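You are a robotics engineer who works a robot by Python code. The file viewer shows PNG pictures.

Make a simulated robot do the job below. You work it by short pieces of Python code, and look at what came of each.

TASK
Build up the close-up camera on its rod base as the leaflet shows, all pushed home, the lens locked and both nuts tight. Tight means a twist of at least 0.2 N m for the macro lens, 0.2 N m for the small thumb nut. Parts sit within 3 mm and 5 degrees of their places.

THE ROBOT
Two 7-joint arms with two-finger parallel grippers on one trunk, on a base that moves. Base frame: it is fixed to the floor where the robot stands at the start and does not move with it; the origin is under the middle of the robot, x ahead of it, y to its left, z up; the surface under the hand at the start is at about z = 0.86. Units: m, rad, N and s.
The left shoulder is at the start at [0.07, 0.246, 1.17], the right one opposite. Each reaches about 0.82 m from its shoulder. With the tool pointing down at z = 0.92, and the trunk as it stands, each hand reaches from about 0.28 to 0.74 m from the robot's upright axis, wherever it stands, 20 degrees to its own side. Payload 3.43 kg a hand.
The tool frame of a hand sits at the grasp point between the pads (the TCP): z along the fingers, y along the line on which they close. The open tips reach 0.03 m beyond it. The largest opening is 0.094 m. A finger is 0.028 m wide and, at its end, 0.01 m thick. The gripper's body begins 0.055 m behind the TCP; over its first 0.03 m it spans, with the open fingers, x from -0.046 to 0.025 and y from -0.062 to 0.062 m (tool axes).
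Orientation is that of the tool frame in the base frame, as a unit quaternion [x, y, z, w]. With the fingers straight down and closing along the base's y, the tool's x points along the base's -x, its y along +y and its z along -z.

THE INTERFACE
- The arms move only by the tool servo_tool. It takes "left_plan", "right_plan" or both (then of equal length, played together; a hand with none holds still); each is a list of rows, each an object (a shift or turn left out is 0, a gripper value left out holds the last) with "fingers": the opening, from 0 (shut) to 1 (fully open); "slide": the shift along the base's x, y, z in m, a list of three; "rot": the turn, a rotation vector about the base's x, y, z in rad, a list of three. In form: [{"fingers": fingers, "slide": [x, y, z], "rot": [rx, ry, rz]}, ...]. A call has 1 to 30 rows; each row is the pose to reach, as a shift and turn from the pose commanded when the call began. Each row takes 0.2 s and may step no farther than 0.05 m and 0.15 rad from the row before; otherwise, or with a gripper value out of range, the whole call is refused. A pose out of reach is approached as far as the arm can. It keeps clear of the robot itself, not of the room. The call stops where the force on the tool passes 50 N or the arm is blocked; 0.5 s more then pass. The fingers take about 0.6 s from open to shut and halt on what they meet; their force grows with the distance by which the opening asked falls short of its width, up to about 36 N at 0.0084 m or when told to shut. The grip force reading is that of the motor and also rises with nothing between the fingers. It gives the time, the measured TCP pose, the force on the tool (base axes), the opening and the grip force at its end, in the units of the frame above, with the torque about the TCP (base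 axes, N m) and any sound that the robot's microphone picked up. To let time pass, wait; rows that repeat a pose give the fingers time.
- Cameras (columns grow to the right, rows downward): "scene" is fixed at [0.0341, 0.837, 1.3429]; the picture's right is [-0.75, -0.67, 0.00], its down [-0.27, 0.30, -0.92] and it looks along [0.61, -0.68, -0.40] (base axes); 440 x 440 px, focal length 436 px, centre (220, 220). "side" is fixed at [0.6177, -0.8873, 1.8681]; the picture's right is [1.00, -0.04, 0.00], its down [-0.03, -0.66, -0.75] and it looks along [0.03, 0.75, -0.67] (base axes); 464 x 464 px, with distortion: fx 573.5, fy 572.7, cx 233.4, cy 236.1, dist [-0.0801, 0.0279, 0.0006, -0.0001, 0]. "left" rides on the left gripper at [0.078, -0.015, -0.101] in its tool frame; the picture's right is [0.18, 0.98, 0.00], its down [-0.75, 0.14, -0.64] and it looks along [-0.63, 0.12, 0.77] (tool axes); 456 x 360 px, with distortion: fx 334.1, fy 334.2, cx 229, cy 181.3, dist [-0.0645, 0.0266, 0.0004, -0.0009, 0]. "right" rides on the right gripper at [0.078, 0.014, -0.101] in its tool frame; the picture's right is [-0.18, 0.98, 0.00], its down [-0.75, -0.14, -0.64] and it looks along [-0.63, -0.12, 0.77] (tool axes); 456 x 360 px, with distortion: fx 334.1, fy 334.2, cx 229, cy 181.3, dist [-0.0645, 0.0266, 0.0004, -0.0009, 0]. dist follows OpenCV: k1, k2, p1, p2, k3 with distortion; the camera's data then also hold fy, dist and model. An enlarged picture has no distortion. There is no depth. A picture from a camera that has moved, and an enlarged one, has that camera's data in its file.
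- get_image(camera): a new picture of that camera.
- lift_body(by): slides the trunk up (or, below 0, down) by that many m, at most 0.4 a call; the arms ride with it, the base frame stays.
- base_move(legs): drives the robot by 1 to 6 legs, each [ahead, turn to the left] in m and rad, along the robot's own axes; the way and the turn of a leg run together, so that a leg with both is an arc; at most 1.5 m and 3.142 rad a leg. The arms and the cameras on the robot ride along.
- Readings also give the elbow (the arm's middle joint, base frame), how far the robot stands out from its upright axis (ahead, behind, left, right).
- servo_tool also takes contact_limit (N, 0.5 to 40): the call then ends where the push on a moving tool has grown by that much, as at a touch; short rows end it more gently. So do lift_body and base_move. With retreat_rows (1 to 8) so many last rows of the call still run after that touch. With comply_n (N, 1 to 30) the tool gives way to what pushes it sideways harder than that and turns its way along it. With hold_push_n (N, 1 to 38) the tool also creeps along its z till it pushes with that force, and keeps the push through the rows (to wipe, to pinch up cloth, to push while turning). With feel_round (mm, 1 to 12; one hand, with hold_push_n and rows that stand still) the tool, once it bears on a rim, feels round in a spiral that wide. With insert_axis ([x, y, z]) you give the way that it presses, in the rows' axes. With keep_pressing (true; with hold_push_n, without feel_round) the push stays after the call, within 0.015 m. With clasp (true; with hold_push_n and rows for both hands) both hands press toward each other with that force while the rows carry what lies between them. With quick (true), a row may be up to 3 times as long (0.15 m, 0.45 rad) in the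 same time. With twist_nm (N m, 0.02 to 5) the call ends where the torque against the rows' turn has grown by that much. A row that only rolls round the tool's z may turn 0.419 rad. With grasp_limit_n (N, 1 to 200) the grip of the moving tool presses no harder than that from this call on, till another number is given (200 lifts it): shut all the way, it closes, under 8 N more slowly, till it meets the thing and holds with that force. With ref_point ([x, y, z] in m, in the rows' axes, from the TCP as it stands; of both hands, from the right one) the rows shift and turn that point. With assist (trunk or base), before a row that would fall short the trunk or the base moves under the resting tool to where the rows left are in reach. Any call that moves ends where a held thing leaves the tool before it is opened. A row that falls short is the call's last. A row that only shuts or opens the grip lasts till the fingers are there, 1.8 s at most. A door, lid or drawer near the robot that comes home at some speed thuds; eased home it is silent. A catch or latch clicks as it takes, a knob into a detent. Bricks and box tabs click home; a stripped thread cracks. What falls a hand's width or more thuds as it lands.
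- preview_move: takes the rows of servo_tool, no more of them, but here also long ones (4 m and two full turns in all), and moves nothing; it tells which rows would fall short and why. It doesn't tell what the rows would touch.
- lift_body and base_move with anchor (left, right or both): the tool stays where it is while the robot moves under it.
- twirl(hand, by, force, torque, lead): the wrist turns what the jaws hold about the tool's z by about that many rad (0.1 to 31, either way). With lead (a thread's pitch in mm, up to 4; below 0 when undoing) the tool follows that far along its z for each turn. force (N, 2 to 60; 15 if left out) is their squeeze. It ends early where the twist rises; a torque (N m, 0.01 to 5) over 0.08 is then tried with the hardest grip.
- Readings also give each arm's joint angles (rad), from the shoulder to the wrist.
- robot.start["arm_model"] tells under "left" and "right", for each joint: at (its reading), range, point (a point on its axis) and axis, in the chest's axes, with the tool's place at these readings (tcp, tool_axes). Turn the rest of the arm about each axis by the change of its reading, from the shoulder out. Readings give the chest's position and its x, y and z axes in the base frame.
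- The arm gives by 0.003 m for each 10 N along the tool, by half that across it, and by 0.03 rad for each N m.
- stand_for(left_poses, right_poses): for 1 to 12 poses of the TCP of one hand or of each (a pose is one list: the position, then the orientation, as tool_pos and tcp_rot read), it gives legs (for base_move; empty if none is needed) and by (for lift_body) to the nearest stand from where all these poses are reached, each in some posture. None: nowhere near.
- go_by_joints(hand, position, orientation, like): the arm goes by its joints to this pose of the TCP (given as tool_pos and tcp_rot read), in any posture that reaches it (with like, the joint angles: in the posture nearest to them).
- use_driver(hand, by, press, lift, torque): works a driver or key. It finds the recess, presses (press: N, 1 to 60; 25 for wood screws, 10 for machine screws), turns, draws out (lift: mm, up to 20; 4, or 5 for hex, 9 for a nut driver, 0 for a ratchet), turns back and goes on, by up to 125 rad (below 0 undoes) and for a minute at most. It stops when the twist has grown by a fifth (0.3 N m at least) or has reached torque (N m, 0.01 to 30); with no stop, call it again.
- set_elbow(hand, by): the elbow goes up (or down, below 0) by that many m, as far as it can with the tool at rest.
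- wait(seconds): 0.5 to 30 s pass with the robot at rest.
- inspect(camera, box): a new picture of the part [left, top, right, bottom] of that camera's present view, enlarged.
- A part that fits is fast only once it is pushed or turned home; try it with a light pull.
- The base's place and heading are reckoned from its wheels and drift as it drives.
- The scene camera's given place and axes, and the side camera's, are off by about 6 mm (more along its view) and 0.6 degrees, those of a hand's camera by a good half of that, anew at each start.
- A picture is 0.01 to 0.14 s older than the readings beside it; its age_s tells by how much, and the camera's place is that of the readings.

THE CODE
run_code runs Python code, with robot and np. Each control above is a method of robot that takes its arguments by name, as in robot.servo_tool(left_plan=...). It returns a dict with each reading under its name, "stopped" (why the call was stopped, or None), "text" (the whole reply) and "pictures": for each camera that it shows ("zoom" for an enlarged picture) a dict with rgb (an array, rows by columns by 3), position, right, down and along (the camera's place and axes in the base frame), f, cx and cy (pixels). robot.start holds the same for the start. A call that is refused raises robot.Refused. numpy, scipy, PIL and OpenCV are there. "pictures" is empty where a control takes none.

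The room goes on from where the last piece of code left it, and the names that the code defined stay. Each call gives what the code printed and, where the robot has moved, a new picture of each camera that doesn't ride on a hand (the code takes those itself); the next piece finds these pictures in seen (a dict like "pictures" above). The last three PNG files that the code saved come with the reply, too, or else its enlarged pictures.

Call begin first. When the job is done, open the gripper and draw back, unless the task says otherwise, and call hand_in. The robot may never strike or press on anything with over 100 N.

Request:
begin()

```text
The code runs in /workdir/runs/start0.
time_s: 0.0
left_tool_pos: [0.4908, 0.2417, 1.2156]
left_tcp_rot: [0.0, 1.0, -0.001, 0.001]
left_wrist_force: [-0.3, 0.4, -0.7]
left_ft_torque: [0.0, -0.02, 0.0]
left_opening: 0.0942
left_grasp_force: 0.1
left_joint angles: [2.77, 0.55, 0.576, 1.585, -0.072, -1.838, 1.073]
left_elbow: [0.1844, 0.3826, 1.3972]
right_tool_pos: [0.4324, -0.1292, 1.1003]
right_tcp_rot: [0.0, 1.0, -0.001, 0.0]
right_wrist_force: [0.0, -0.6, -0.4]
right_ft_torque: [0.01, 0.02, 0.0]
right_opening: 0.0939
right_grasp_force: 0.1
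right_joint angles: [2.402, 0.66, 1.011, 1.957, 1.676, 1.642, -2.585]
right_elbow: [0.2478, -0.4034, 1.3362]
trunk travel left (down, up): [-0.75, 0.09]
robot x, y, heading: [-0.0014, -0.0001, -0.003]
stands out: [0.549, 0.272, 0.462, 0.478]
chest position: [0.0007, 0.0007, 1.1707]
chest axes: [[1.0, 0.0, -0.0001], [0.0, 1.0, 0.0], [0.0001, 0.0, 1.0]]
at 0 s; pictures: scene, side
```

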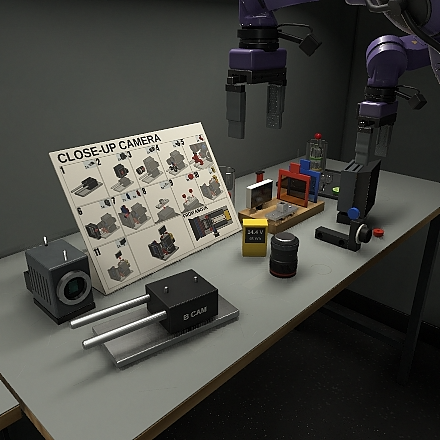

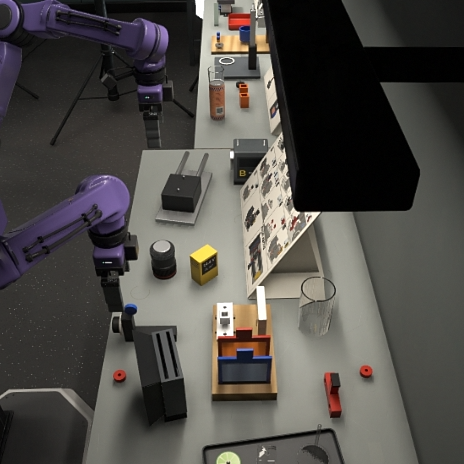

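```python
from PIL import Image
import numpy as np
print(robot.start.keys())
def save(p,name,scale=1):
    im=Image.fromarray(p['rgb'] if isinstance(p,dict) else p)
    if scale!=1: im=im.resize((int(im.width*scale),int(im.height*scale)),Image.LANCZOS)
    im.save(name)
r=robot.inspect(camera='scene',box=[45,115,245,305]); print(r['text']); print({k:v for k,v in r['pictures']['zoom'].items() if k!='rgb'}, r['pictures']['zoom']['rgb'].shape)
save(r['pictures']['zoom'],'a.png')
r=robot.get_image(camera='left'); save(r['pictures']['left'],'b.png',2)
r=robot.get_image(camera='right'); save(r['pictures']['right'],'c.png',2)
print(robot.start['arm_model'])
```

```text
dict_keys(['stopped', 'text', 'time_s', 'left_tool_pos', 'left_tcp_rot', 'left_wrist_force', 'left_ft_torque', 'left_opening', 'left_grasp_force', 'left_joint angles', 'left_elbow', 'right_tool_pos', 'right_tcp_rot', 'right_wrist_force', 'right_ft_torque', 'right_opening', 'right_grasp_force', 'right_joint angles', 'right_elbow', 'trunk travel left (down, up)', 'robot x, y, heading', 'stands out', 'chest position', 'chest axes', 'pictures', 'arm_model'])
2.20 times; it has an f, cx and cy of its own
{'position': array([0.0341, 0.837 , 1.3429]), 'right': array([-0.7467, -0.6652,  0.    ]), 'down': array([-0.2659,  0.2985, -0.9166]), 'along': array([ 0.6097, -0.6844, -0.3997]), 'f': 958.5, 'cx': 385.0, 'cy': 242.0, 'age_s': 0.06} (440, 440, 3)
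{'left': {'at': [2.77019, 0.5496, 0.57526, 1.58528, -0.07173, -1.83853, 1.07268], 'range': [[-1.15192, 2.96706], [-0.40143, 2.56563], [-2.56563, 2.56563], [0.03491, 2.51327], [-2.86234, 2.86234], [-2.86234, 2.86234], [-3.00197, 3.00197]], 'point': [[0.0698, 0.177, 0.0001], [0.0698, 0.2463, 0.0001], [0.0967, 0.2916, 0.0691], [0.1857, 0.3837, 0.229], [0.2895, 0.3486, 0.247], [0.4897, 0.2413, 0.2354], [0.4897, 0.2413, 0.1804]], 'axis': [[0.0, -1.0, 0.0], [-0.9318, 0.0, 0.3629], [-0.3094, -0.5224, -0.7946], [0.348, 0.7155, -0.6058], [-0.8804, 0.4715, 0.0512], [-0.7609, -0.4141, 0.4996], [-0.0007, 0.0, 1.0]], 'slides': [False, False, False, False, False, False, False], 'tcp': [0.4898, 0.2413, 0.0454], 'tool_axes': [[-1.0, -0.0004, -0.0007], [-0.0004, 1.0, 0.0], [0.0007, 0.0, -1.0]]}, 'right': {'at': [2.4021, 0.65886, 1.0102, 1.95564, 1.67482, 1.64235, -2.58431], 'range': [[-1.15192, 2.96706], [-0.40143, 2.56563], [-2.56563, 2.56563], [0.03491, 2.51327], [-2.86234, 2.86234], [-2.86234, 2.86234], [-3.00197, 3.00197]], 'point': [[0.0698, -0.1771, 0.0001], [0.0698, -0.2463, 0.0001], [0.1161, -0.2995, 0.0508], [0.2461, -0.4037, 0.17], [0.3212, -0.3221, 0.1653], [0.4322, -0.1286, 0.1207], [0.4322, -0.1286, 0.0657]], 'axis': [[0.0, -1.0, 0.0], [0.739, 0.0, -0.6738], [0.5327, -0.6123, 0.5843], [-0.4065, 0.4204, 0.8112], [0.488, 0.8505, -0.1962], [-0.4577, 0.7354, -0.4997], [-0.0002, 0.0005, -1.0]], 'slides': [False, False, False, False, False, False, False], 'tcp': [0.4322, -0.1285, -0.0693], 'tool_axes': [[-1.0, 0.0006, 0.0002], [0.0006, 1.0, 0.0005], [-0.0002, 0.0005, -1.0]]}}
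at 0 s; pictures: a.png, b.png, c.png
```

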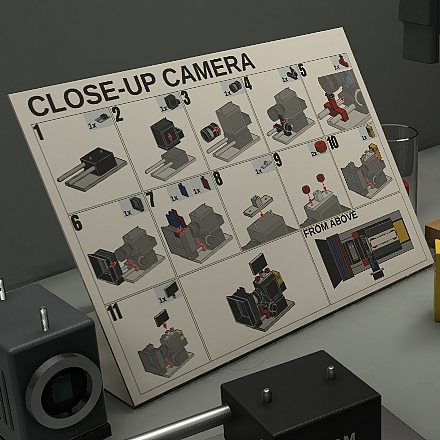

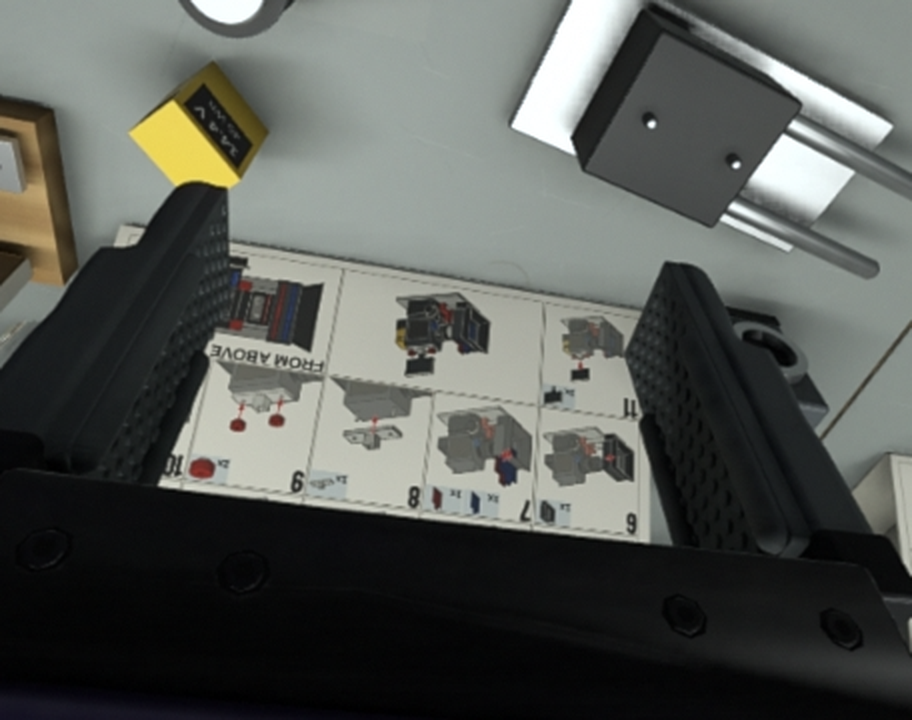

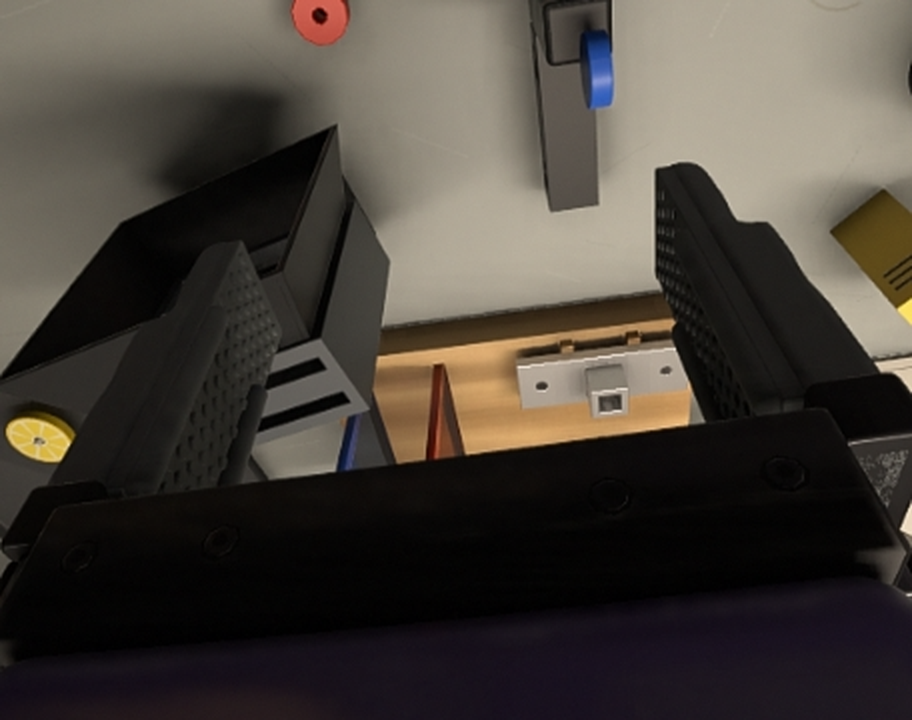

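```python
def zoom(cam,box,name=None,scale=1):
    r=robot.inspect(camera=cam,box=box); p=r['pictures']['zoom']
    if name: save(p,name,scale)
    return p
def mosaic(ims,cols,name,scale=1):
    h=max(i.shape[0] for i in ims); w=max(i.shape[1] for i in ims)
    rows=(len(ims)+cols-1)//cols
    M=np.zeros((rows*h,cols*w,3),np.uint8)
    for k,i in enumerate(ims):
        M[(k//cols)*h:(k//cols)*h+i.shape[0],(k%cols)*w:(k%cols)*w+i.shape[1]]=i
    save(M,name,scale)
def hires(cam,box,step=73):
    # tile zoom
    l,t,r,b=box
    nx=int(np.ceil((r-l)/step)); ny=int(np.ceil((b-t)/step))
    ims=[zoom(cam,[l+i*step,t+j*step,l+(i+1)*step,t+(j+1)*step])['rgb'] for j in range(ny) for i in range(nx)]
    return ims,nx
ims,nx=hires('scene',[45,125,250,300],70)
mosaic(ims,nx,'a.png')
```

```text
at 0 s; pictures: a.png
```

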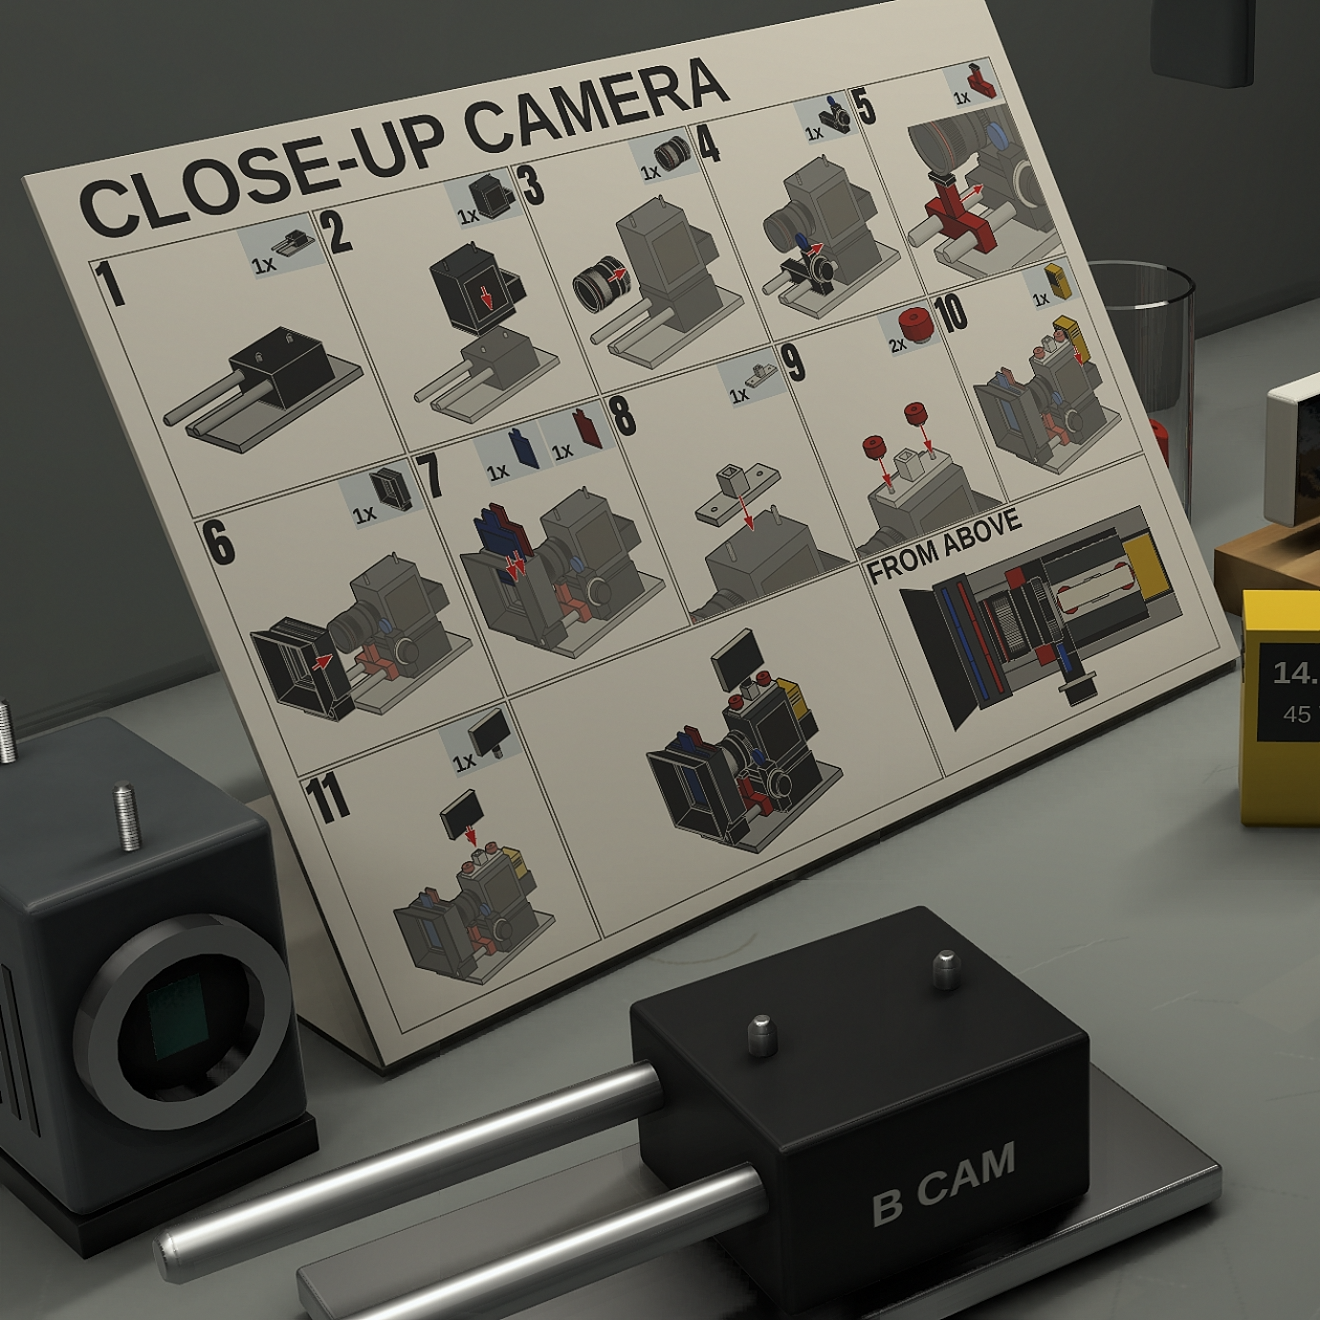

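```python
ims,nx=hires('scene',[215,130,410,290],66)
mosaic(ims,nx,'a.png')
ims,nx=hires('side',[100,270,400,460],78)
mosaic(ims,nx,'b.png',0.8)
ims,nx=hires('side',[130,125,330,300],78)
mosaic(ims,nx,'c.png')
```

```text
Traceback (most recent call last):
  File "code3", line 4, in <module>
    ims,nx=hires('side',[100,270,400,460],78)
           ~~~~~^^^^^^^^^^^^^^^^^^^^^^^^^^^^^
  File "code2", line 17, in hires
    ims=[zoom(cam,[l+i*step,t+j*step,l+(i+1)*step,t+(j+1)*step])['rgb'] for j in range(ny) for i in range(nx)]
         ~~~~^^^^^^^^^^^^^^^^^^^^^^^^^^^^^^^^^^^^^^^^^^^^^^^^^^^
  File "code2", line 3, in zoom
    r=robot.inspect(camera=cam,box=box); p=r['pictures']['zoom']
Refused: 504 is not a number from 0 to 464
at 0 s; pictures: a.png
```

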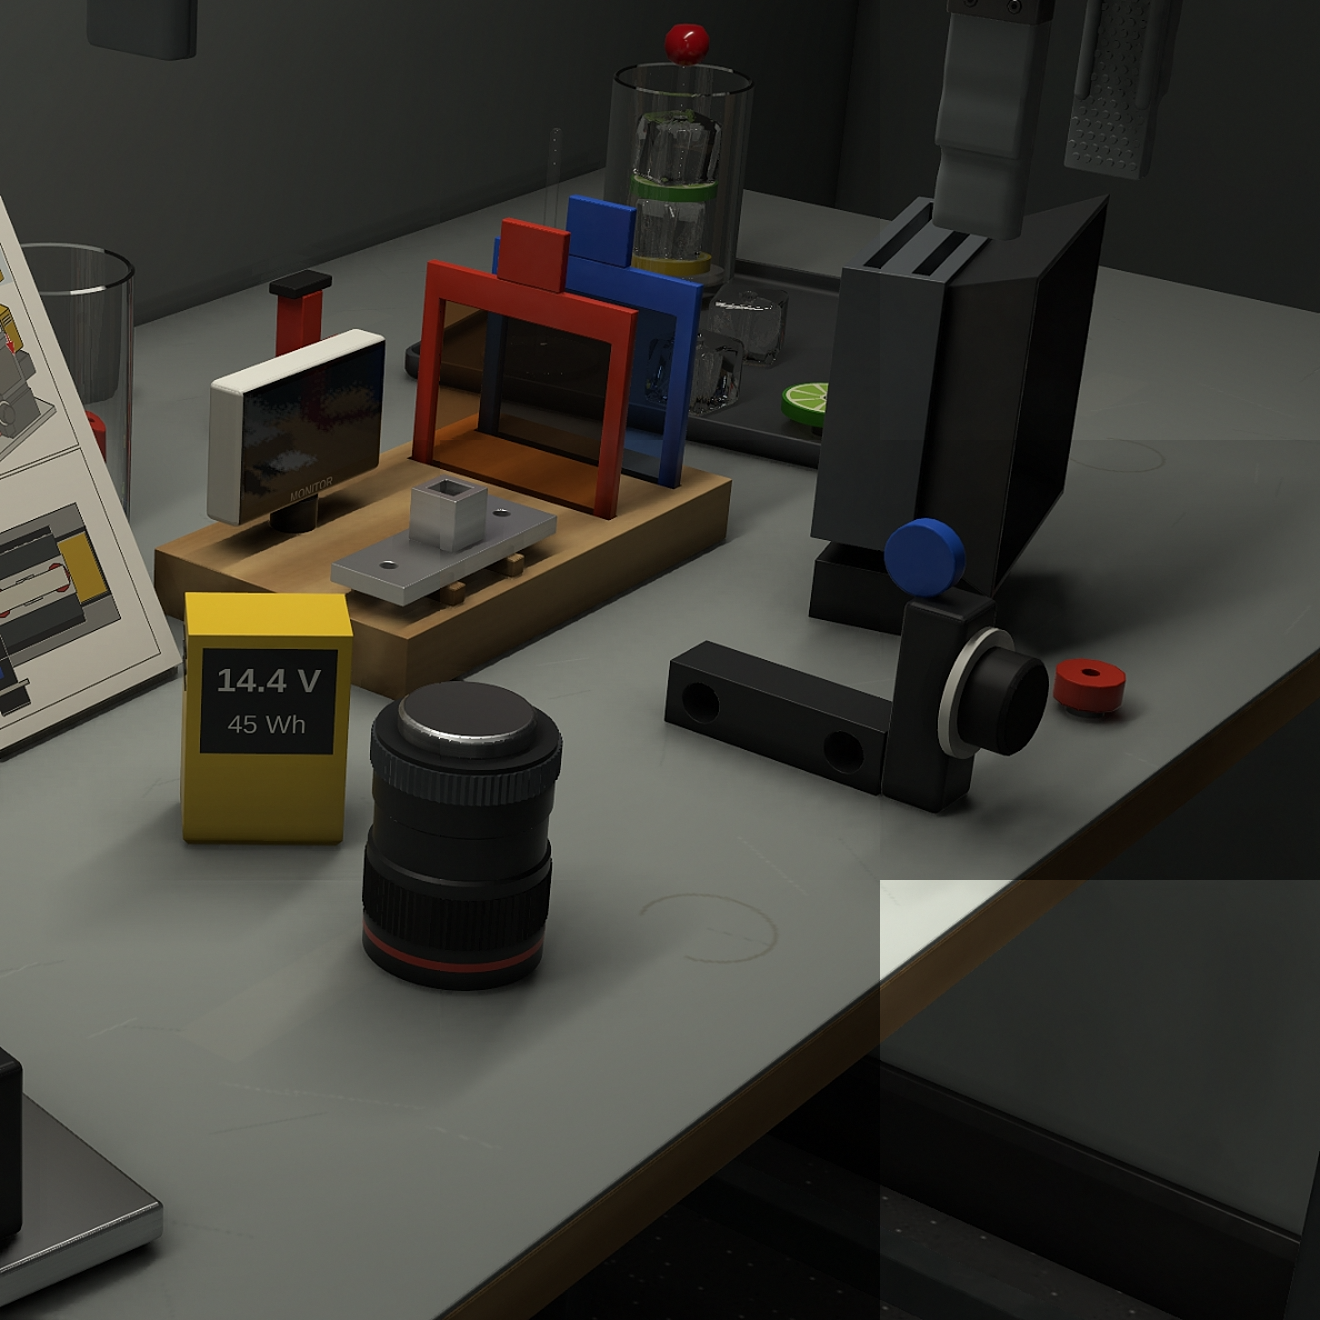

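```python
ims,nx=hires('side',[90,280,390,430],75)
mosaic(ims,nx,'b.png',0.8)
ims,nx=hires('side',[130,125,330,275],75)
mosaic(ims,nx,'c.png')
ims,nx=hires('scene',[0,225,250,370],73)
mosaic(ims,nx,'a.png',0.85)
```

```text
at 0 s; pictures: b.png, c.png, a.png
```

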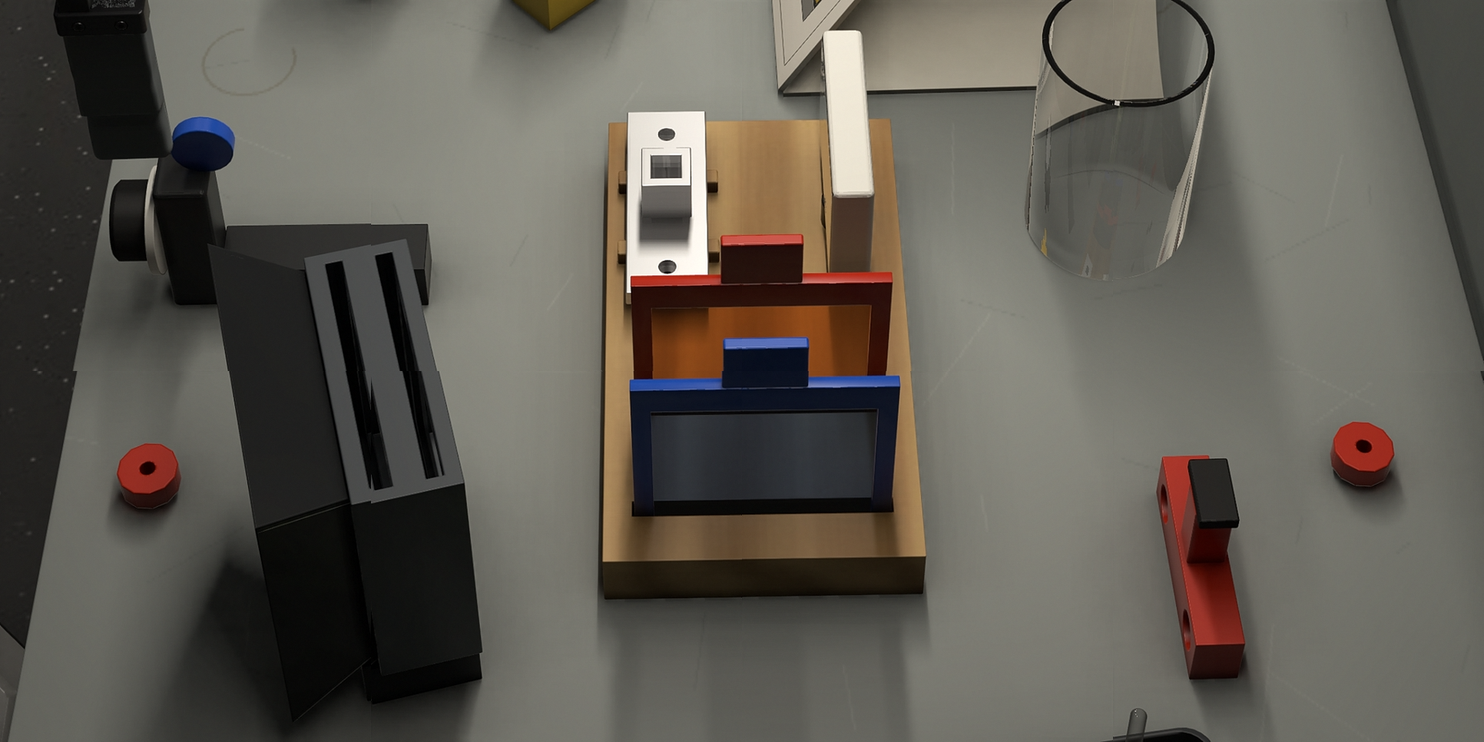

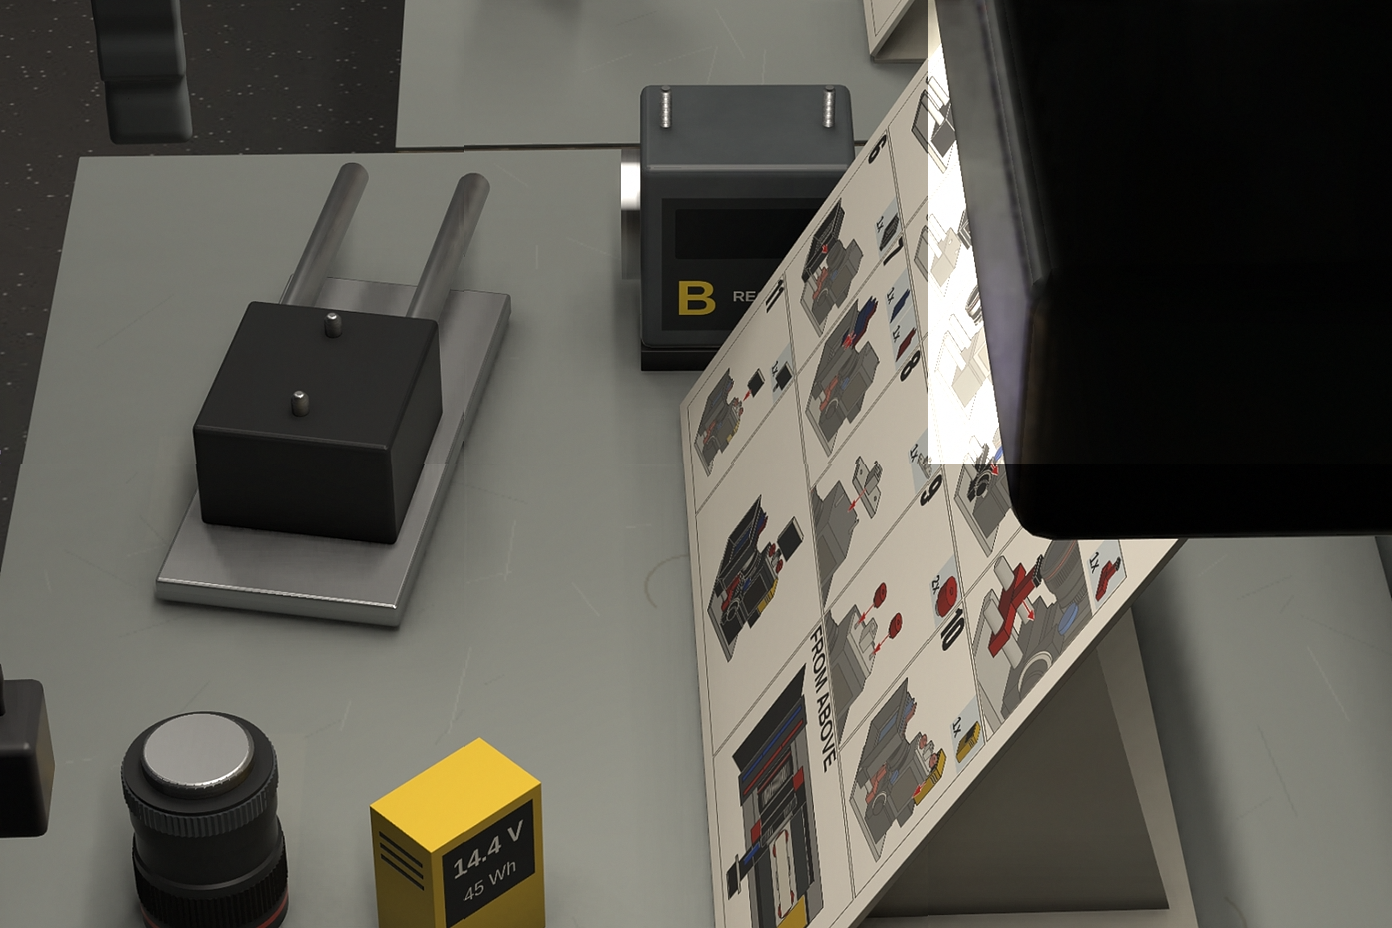

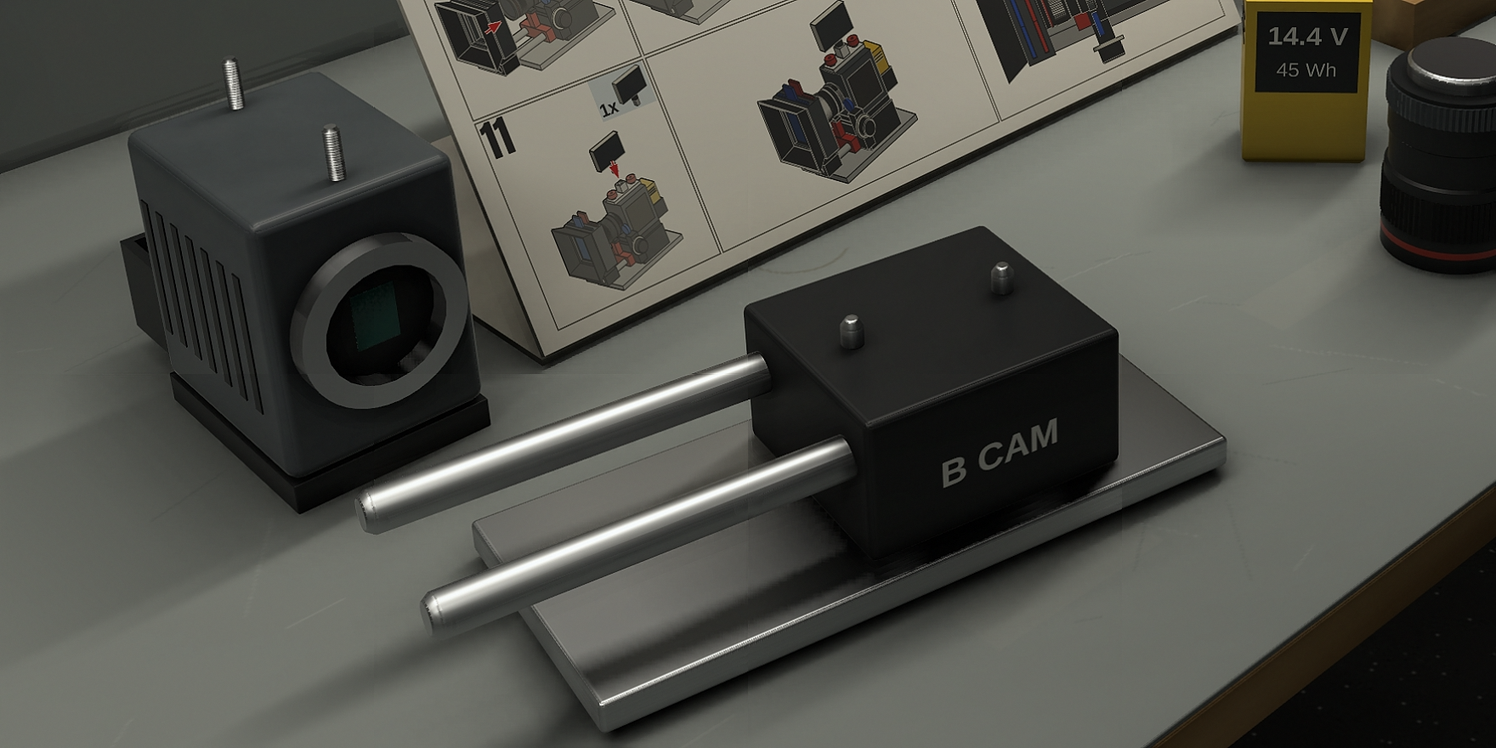

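```python
import cv2
from scipy.spatial.transform import Rotation as Rot
from PIL import ImageDraw
np.set_printoptions(precision=4,suppress=True,linewidth=160)
SZ={'scene':(440,440),'side':(464,464),'left':(456,360),'right':(456,360)}
for c in ['left','side']:
    p=zoom(c,[100,100,176,160]); print({k:v for k,v in p.items() if k!='rgb'},p['rgb'].shape)
    p=zoom(c,[200,200,276,276]); print({k:v for k,v in p.items() if k!='rgb'},p['rgb'].shape)
p=robot.get_image(camera='left')['pictures']['left']; print({k:v for k,v in p.items() if k!='rgb'})
r=robot.wait(seconds=0.5); print(r.keys()); print(r['text'])
```

```text
{'position': array([0.4122, 0.2262, 1.3164]), 'right': array([-0.1836,  0.983 , -0.0004]), 'down': array([0.7528, 0.1409, 0.643 ]), 'along': array([ 0.6321,  0.1177, -0.7658]), 'f': 1966.4, 'cx': 768.2, 'cy': 484.6, 'age_s': 0.034} (360, 456, 3)
{'position': array([0.4122, 0.2262, 1.3164]), 'right': array([-0.1836,  0.983 , -0.0004]), 'down': array([0.7528, 0.1409, 0.643 ]), 'along': array([ 0.6321,  0.1177, -0.7658]), 'f': 1569.8, 'cx': 185.2, 'cy': -87.8, 'age_s': 0.034} (360, 456, 3)
{'position': array([ 0.6177, -0.8873,  1.8681]), 'right': array([ 0.999 , -0.0437,  0.    ]), 'down': array([-0.0291, -0.6646, -0.7466]), 'along': array([ 0.0326,  0.7459, -0.6652]), 'f': 3452.2, 'cx': 810.0, 'cy': 875.9, 'age_s': 0.067} (464, 464, 3)
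{'position': array([ 0.6177, -0.8873,  1.8681]), 'right': array([ 0.999 , -0.0437,  0.    ]), 'down': array([-0.0291, -0.6646, -0.7466]), 'along': array([ 0.0326,  0.7459, -0.6652]), 'f': 3494.5, 'cx': 203.7, 'cy': 220.5, 'age_s': 0.067} (464, 464, 3)
{'position': array([0.4122, 0.2262, 1.3164]), 'right': array([-0.1836,  0.983 , -0.0004]), 'down': array([0.7528, 0.1409, 0.643 ]), 'along': array([ 0.6321,  0.1177, -0.7658]), 'f': 334.1, 'cx': 229.0, 'cy': 181.3, 'fy': 334.2, 'dist': array([-0.0645,  0.0266,  0.0004, -0.0009,  0.    ]), 'model': 'radial', 'age_s': 0.034}
dict_keys(['stopped', 'text', 'time_s', 'left_tool_pos', 'left_tcp_rot', 'left_wrist_force', 'left_mean force', 'left_ft_torque', 'left_opening', 'left_grasp_force', 'left_joint angles', 'left_elbow', 'right_tool_pos', 'right_tcp_rot', 'right_wrist_force', 'right_mean force', 'right_ft_torque', 'right_opening', 'right_grasp_force', 'right_joint angles', 'right_elbow', 'trunk travel left (down, up)', 'robot x, y, heading', 'stands out', 'chest position', 'chest axes', 'pictures'])
time_s: 0.5
left_tool_pos: [0.4908, 0.2416, 1.2157]
left_tcp_rot: [0.0, 1.0, -0.001, 0.001]
left_wrist_force: [-0.1, 0.0, 0.7]
left_mean force: [0.09, 0.22, 0.05]
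left_ft_torque: [-0.02, -0.02, -0.02]
left_opening: 0.0942
left_grasp_force: 0.1
left_joint angles: [2.77, 0.55, 0.576, 1.585, -0.072, -1.838, 1.073]
left_elbow: [0.1844, 0.3826, 1.3972]
right_tool_pos: [0.4324, -0.1292, 1.1003]
right_tcp_rot: [0.0, 1.0, -0.001, 0.0]
right_wrist_force: [-0.3, 0.2, 0.1]
right_mean force: [0.25, 0.12, 0.04]
right_ft_torque: [-0.01, -0.02, -0.01]
right_opening: 0.0939
right_grasp_force: 0.0
right_joint angles: [2.402, 0.66, 1.011, 1.955, 1.676, 1.642, -2.585]
right_elbow: [0.2478, -0.4034, 1.3362]
trunk travel left (down, up): [-0.75, 0.09]
robot x, y, heading: [-0.0014, -0.0001, -0.003]
stands out: [0.549, 0.272, 0.462, 0.478]
chest position: [0.0007, 0.0007, 1.1707]
chest axes: [[1.0, 0.0, -0.0001], [0.0, 1.0, 0.0], [0.0001, 0.0, 1.0]]
at 1 s; pictures: scene, side, 054_zoom.png, 055_zoom.png, 056_zoom.png
```

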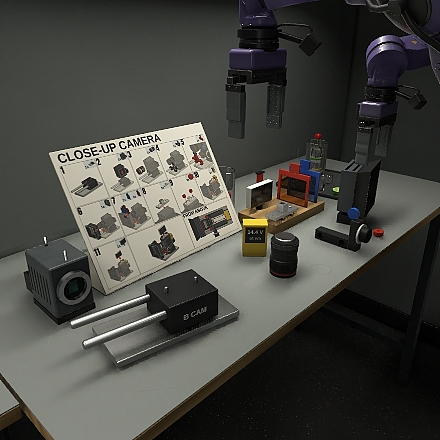

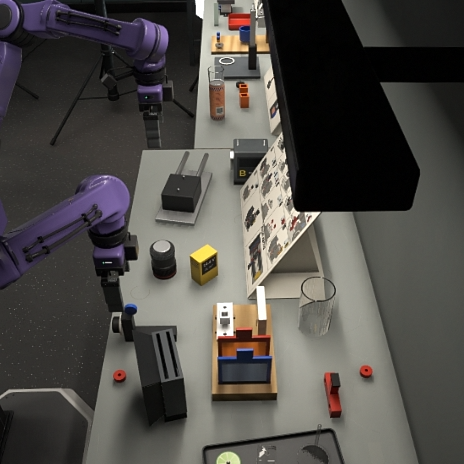

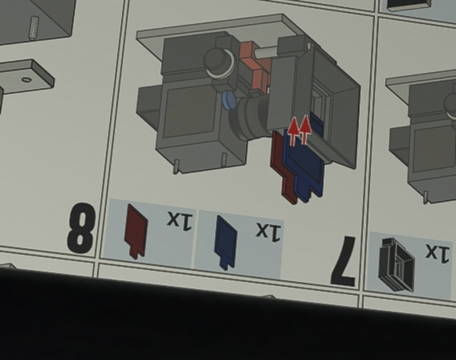

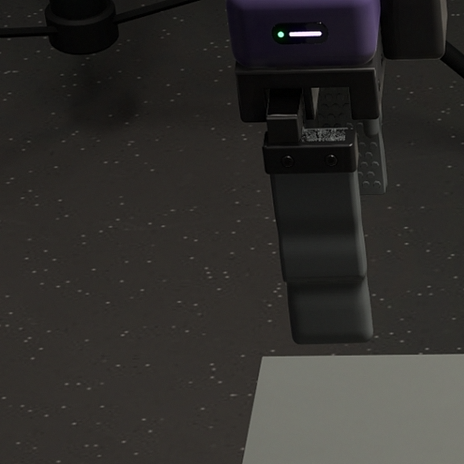

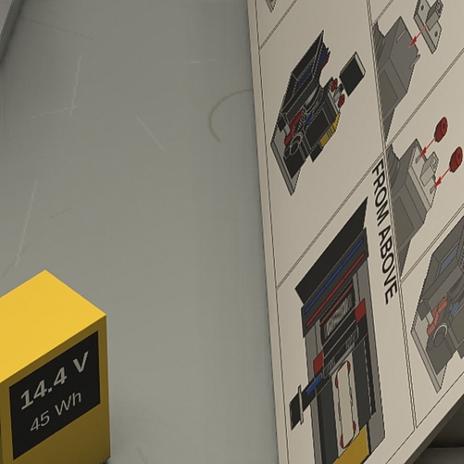

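```python
def axes(p):
    R=np.array([p['right'],p['down'],p['along']],float)
    U,_,Vt=np.linalg.svd(R); return U@Vt
def proj(p,X):
    X=np.asarray(X,float); c=(X-p['position'])@axes(p).T
    x=c[...,0]/c[...,2]; y=c[...,1]/c[...,2]
    if 'dist' in p:
        k1,k2,p1,p2,k3=p['dist']; r2=x*x+y*y; d=1+k1*r2+k2*r2*r2+k3*r2**3
        x,y=x*d+2*p1*x*y+p2*(r2+2*x*x), y*d+p1*(r2+2*y*y)+2*p2*x*y
    return np.stack([p['f']*x+p['cx'],p.get('fy',p['f'])*y+p['cy']],-1)
def nrm(p,u,v):
    if 'dist' in p:
        K=np.array([[p['f'],0,p['cx']],[0,p.get('fy',p['f']),p['cy']],[0,0,1]])
        return cv2.undistortPoints(np.array([[[u,v]]],float),K,np.array(p['dist']))[0,0]
    return np.array([(u-p['cx'])/p['f'],(v-p['cy'])/p['f']])
def ray(p,u,v):
    x,y=nrm(p,u,v); d=axes(p).T@np.array([x,y,1]); return np.array(p['position'],float),d/np.linalg.norm(d)
def hit(p,u,v,z=0.86,n=(0,0,1),P=None):
    o,d=ray(p,u,v); n=np.array(n,float)
    P=np.array([0,0,z]) if P is None else np.array(P)
    return o+d*((P-o)@n)/(d@n)
def tri(*obs):
    A=np.zeros((3,3)); b=np.zeros(3); rs=[ray(*o) for o in obs]
    for o,d in rs:
        M=np.eye(3)-np.outer(d,d); A+=M; b+=M@o
    X=np.linalg.solve(A,b)
    return X,[round(1000*np.linalg.norm(np.cross(X-o,d)),2) for o,d in rs]
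BASE={}
def view(cam,box=None,mag=3,name=None):
    W,H=SZ[cam]
    p0=robot.get_image(camera=cam)['pictures'][cam]
    if box is None: box=[0,0,W,H]
    l,t,r,b=box
    cs=np.array([nrm(p0,u,v) for u in (l,(l+r)/2,r) for v in (t,(t+b)/2,b)])
    x0,y0=cs.min(0); x1,y1=cs.max(0)
    f=p0['f']*mag; w=int((x1-x0)*f); h=int((y1-y0)*f)
    out=dict(position=p0['position'],right=p0['right'],down=p0['down'],along=p0['along'],f=f,cx=-x0*f,cy=-y0*f,cam=cam)
    acc=np.zeros((h,w,3),np.float32); ws=np.zeros((h,w),np.float32)
    tw,th=W/mag,H/mag
    nx=max(1,int(np.ceil((r-l-tw)/(tw*0.88)-1e-6))+1); ny=max(1,int(np.ceil((b-t-th)/(th*0.88)-1e-6))+1)
    for j in range(ny):
        for i in range(nx):
            a=l+(r-l-tw)*(i/(nx-1) if nx>1 else .5); c=t+(b-t-th)*(j/(ny-1) if ny>1 else .5)
            a=min(max(a,0),W-tw); c=min(max(c,0),H-th)
            z=zoom(cam,[int(round(a)),int(round(c)),min(W,int(round(a+tw))),min(H,int(round(c+th)))])
            s=f/z['f']
            # pixel centres at +0.5
            M=np.array([[s,0,out['cx']-s*z['cx']+0.5*s-0.5],[0,s,out['cy']-s*z['cy']+0.5*s-0.5]])
            zh,zw=z['rgb'].shape[:2]
            wt=np.minimum(np.minimum.outer(np.minimum(np.arange(zh),np.arange(zh)[::-1]),np.minimum(np.arange(zw),np.arange(zw)[::-1])),25).astype(np.float32)+0.01
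            im=cv2.warpAffine(z['rgb'].astype(np.float32),M,(w,h),flags=cv2.INTER_CUBIC,borderMode=cv2.BORDER_REPLICATE); wt=cv2.warpAffine(wt,M,(w,h))
            acc+=im*wt[...,None]; ws+=wt
    out['rgb']=np.clip(acc/np.maximum(ws,1e-6)[...,None],0,255).astype(np.uint8)
    if name: save(out,name)
    return out
def gam(rgb,g=0.6): return (255*(rgb/255.)**g).astype(np.uint8)
def ortho(p,O,ex,ey,w,h,res=0.0005):
    # picture of plane: pixel (i,j) -> O+ex*i*res+ey*j*res
    O=np.array(O,float); ex=np.array(ex,float); ey=np.array(ey,float)
    I,J=np.meshgrid(np.arange(int(w/res))+.5,np.arange(int(h/res))+.5)
    X=O+I[...,None]*res*ex+J[...,None]*res*ey
    uv=(proj(p,X)-0.5).astype(np.float32)
    return cv2.remap(p['rgb'],uv[...,0],uv[...,1],cv2.INTER_CUBIC)
def topmap(p,x0,x1,y0,y1,z,res=0.0005,grid=0.05,g=0.7):
    # up=+x, left=+y
    im=gam(ortho(p,[x1,y1,z],[0,-1,0],[-1,0,0],y1-y0,x1-x0,res),g)
    I=Image.fromarray(im); D=ImageDraw.Draw(I,'RGBA')
    for x in np.arange(np.ceil(x0/grid)*grid,x1,grid):
        v=(x1-x)/res; D.line([0,v,I.width,v],fill=(0,255,255,70)); D.text((2,v),'%.3f'%x,fill=(255,255,0))
    for y in np.arange(np.ceil(y0/grid)*grid,y1,grid):
        u=(y1-y)/res; D.line([u,0,u,I.height],fill=(0,255,255,70)); D.text((u+2,2),'%.3f'%y,fill=(255,255,0))
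    return np.array(I)
SC0=view('scene',[0,110,440,440],3); SD0=view('side',[80,110,420,464],3)
save(gam(SC0['rgb'],.7),'a.png'); save(SD0,'b.png')
save(topmap(SD0,0.3,1.0,-0.5,0.7,0.86,0.0009),'c.png')
```

```text
at 1 s; pictures: a.png, b.png, c.png
```

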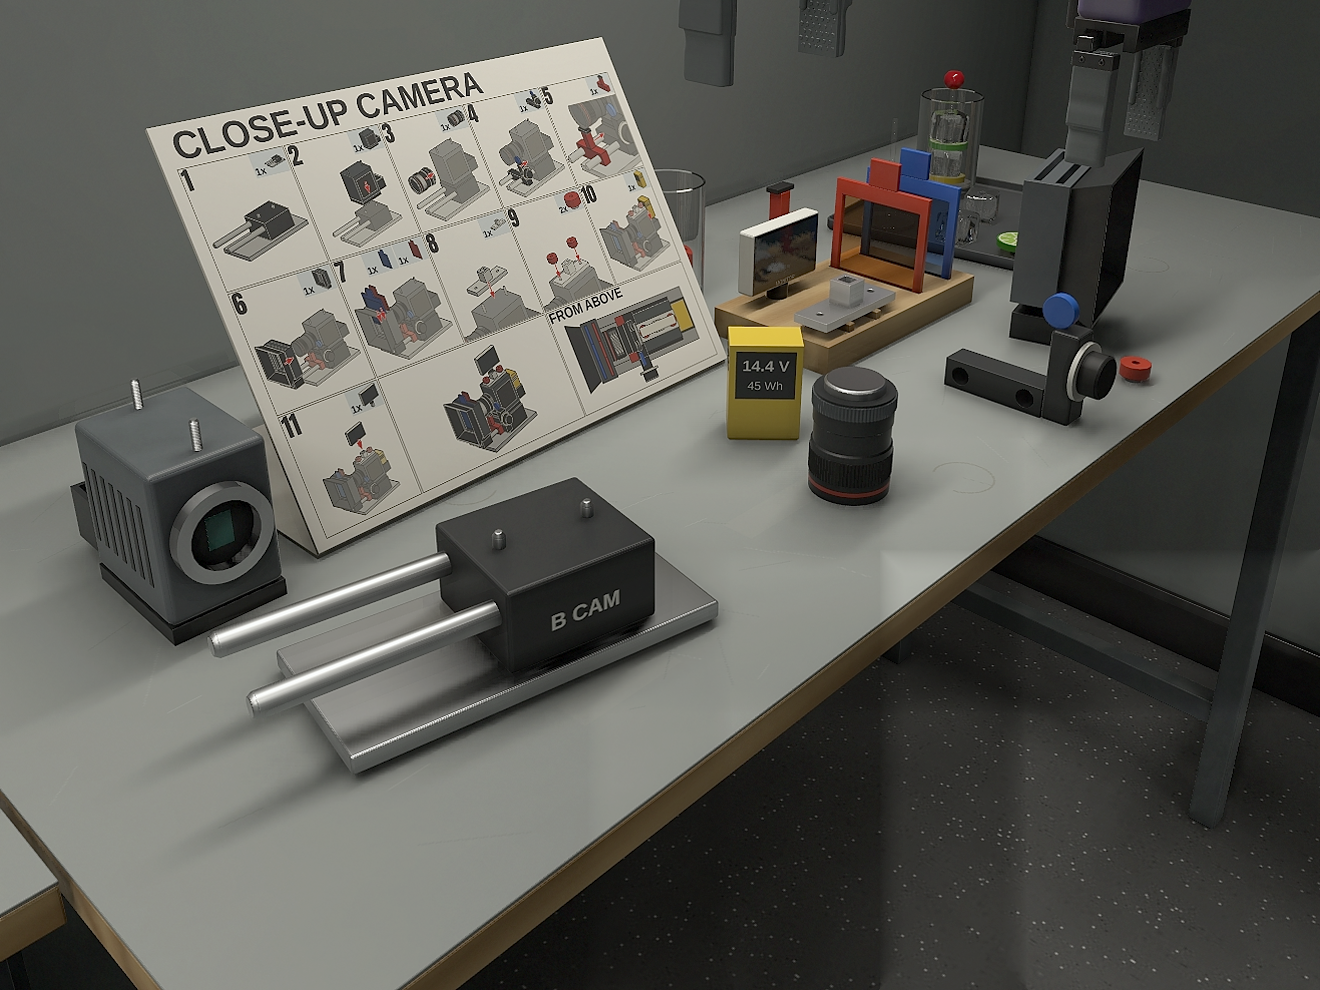

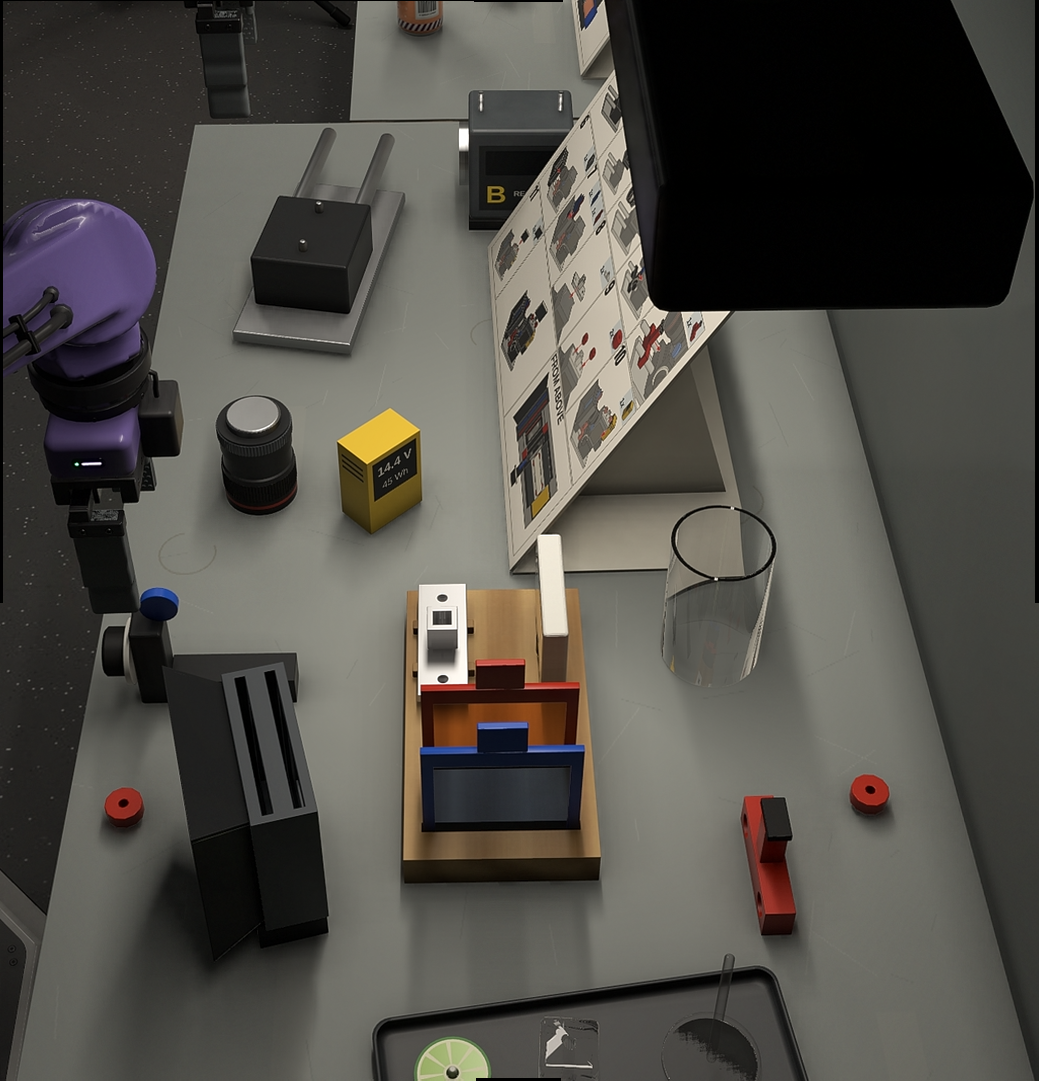

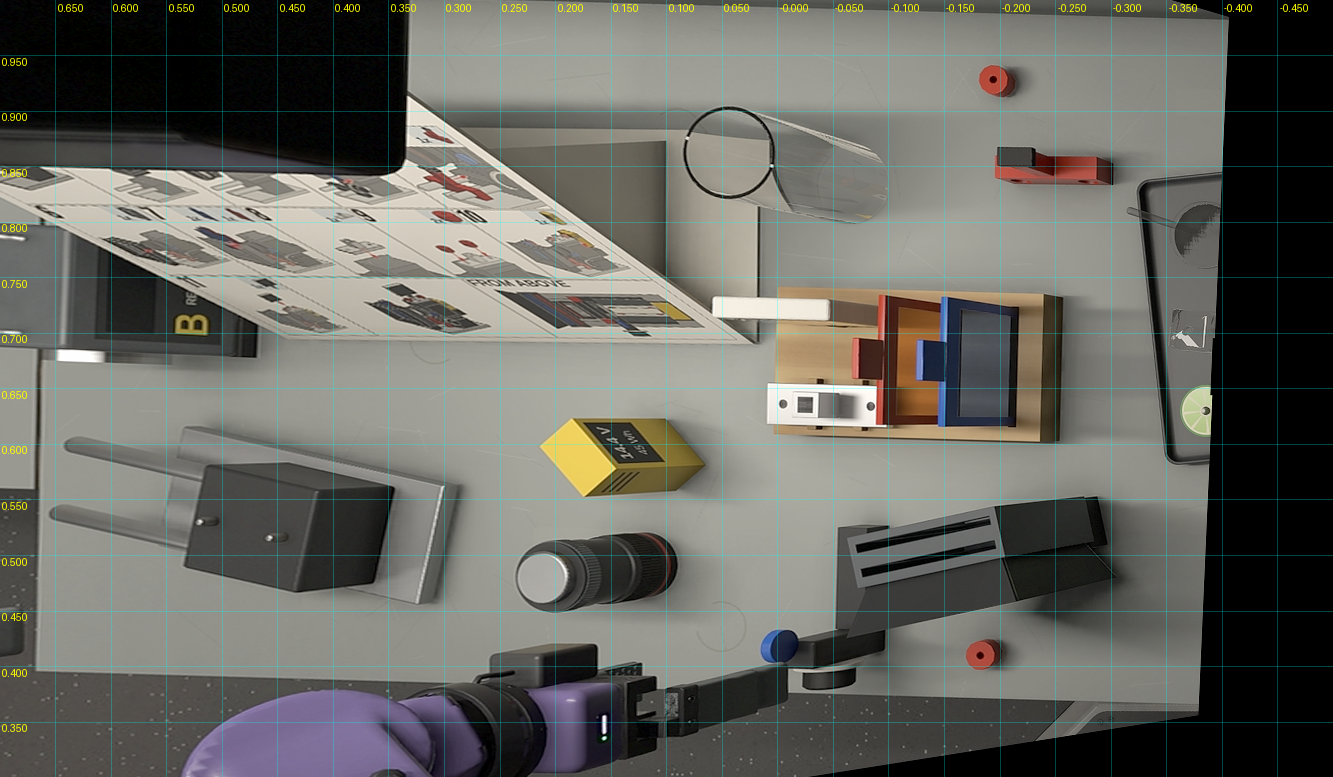

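```python
S=dict(r)
def upd(r):
    for k in list(S):
        if 'mean' in k: S.pop(k)
    S.update({k:v for k,v in r.items() if k!='pictures'}); return r
def P(h): return np.array(S[h+'_tool_pos'],float)
def Q(h): return Rot.from_quat(S[h+'_tcp_rot'])
def F(h): return np.array(S.get(h+'_mean force',S[h+'_wrist_force']),float)
def T(h): return np.array(S[h+'_ft_torque'],float)
def st(h,tag=''):
    print(tag,h,'p',P(h),'z',Q(h).as_matrix()[:,2].round(3),'y',Q(h).as_matrix()[:,1].round(3),'F',F(h),'T',T(h),'op',S[h+'_opening'],'g',S[h+'_grasp_force'],'stop',S['stopped'],'t',S['time_s'])
    ex=[l for l in S['text'].split('\n') if not any(l.startswith(k) for k in ('time_s','left_','right_','trunk travel','robot x','stands out','chest ','at '))]
    if ex: print('   >>',' | '.join(ex))
def RZ(z,y):
    z=np.array(z,float); z/=np.linalg.norm(z); y=np.array(y,float); y=y-z*(y@z); y/=np.linalg.norm(y)
    return Rot.from_matrix(np.array([np.cross(y,z),y,z]).T)
def DOWN(yaw=0,pitch=0,roll=0):
    # degrees. yaw about base z; pitch>0 tips the fingers toward the (yawed) +x; roll>0 tips fingers toward (yawed) +y
    return Rot.from_euler('z',yaw,degrees=True)*Rot.from_euler('y',-pitch,degrees=True)*Rot.from_euler('x',roll,degrees=True)*Rot.from_quat([0,1,0,0])
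def rows_to(h,pos,R,step=0.03,rstep=0.1,fingers=None,ease=True,n=None):
    d=np.zeros(3) if pos is None else np.array(pos,float)-P(h)
    rv=np.zeros(3) if R is None else (R*Q(h).inv()).as_rotvec()
    if n is None: n=int(max(1,np.ceil(np.linalg.norm(d)/step),np.ceil(np.linalg.norm(rv)/rstep)))
    s=np.arange(1,n+1)/n
    if ease and n>=3:
        w=np.ones(n+2); w[0]=w[-1]=0.3; w[1]=w[-2]=0.7; s=np.cumsum(w)/w.sum()
    rows=[{'slide':list(map(float,d*t)),'rot':list(map(float,rv*t))} for t in s]
    if fingers is not None:
        for q in rows: q['fingers']=float(fingers)
    return rows
def servo(h,rows,**kw): return upd(robot.servo_tool(**{h+'_plan':rows},**kw))
def move(h,pos=None,R=None,step=0.03,rstep=0.1,fingers=None,quiet=False,**kw):
    for it in range(6):
        rows=rows_to(h,pos,R,step,rstep,fingers)
        last=len(rows)<=30
        r=servo(h,rows[:30],**kw)
        if last or r['stopped']: break
    e=0 if pos is None else np.linalg.norm(P(h)-pos); er=0 if R is None else (R*Q(h).inv()).magnitude()
    if not quiet or r['stopped'] or e>0.003 or er>0.03: st(h,'move e=%.1fmm %.2fdeg'%(e*1e3,np.degrees(er)))
    return r
def rel(h,d,**kw): return move(h,P(h)+np.array(d,float),None,**kw)
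def grip(h,w,n=3,**kw):
    r=servo(h,[{'fingers':float(np.clip(w/0.094,0,1))}]*n,**kw); st(h,'grip'); return r
def prev(h,pos,R):
    rows=rows_to(h,pos,R,0.05,0.15,ease=False)
    if len(rows)>30: rows=rows_to(h,pos,R,n=30,ease=False)
    r=robot.preview_move(**{h+'_plan':rows}); print(r['text']); return r
def wait(s=0.5): return upd(robot.wait(seconds=s))
r=prev('left',[0.47,0.25,1.17],DOWN(0,35)); print(r.keys())
```

```text
every row is in reach
dict_keys(['stopped', 'text', 'every row is in reach', 'pictures'])
at 1 s; pictures: scene, side
```

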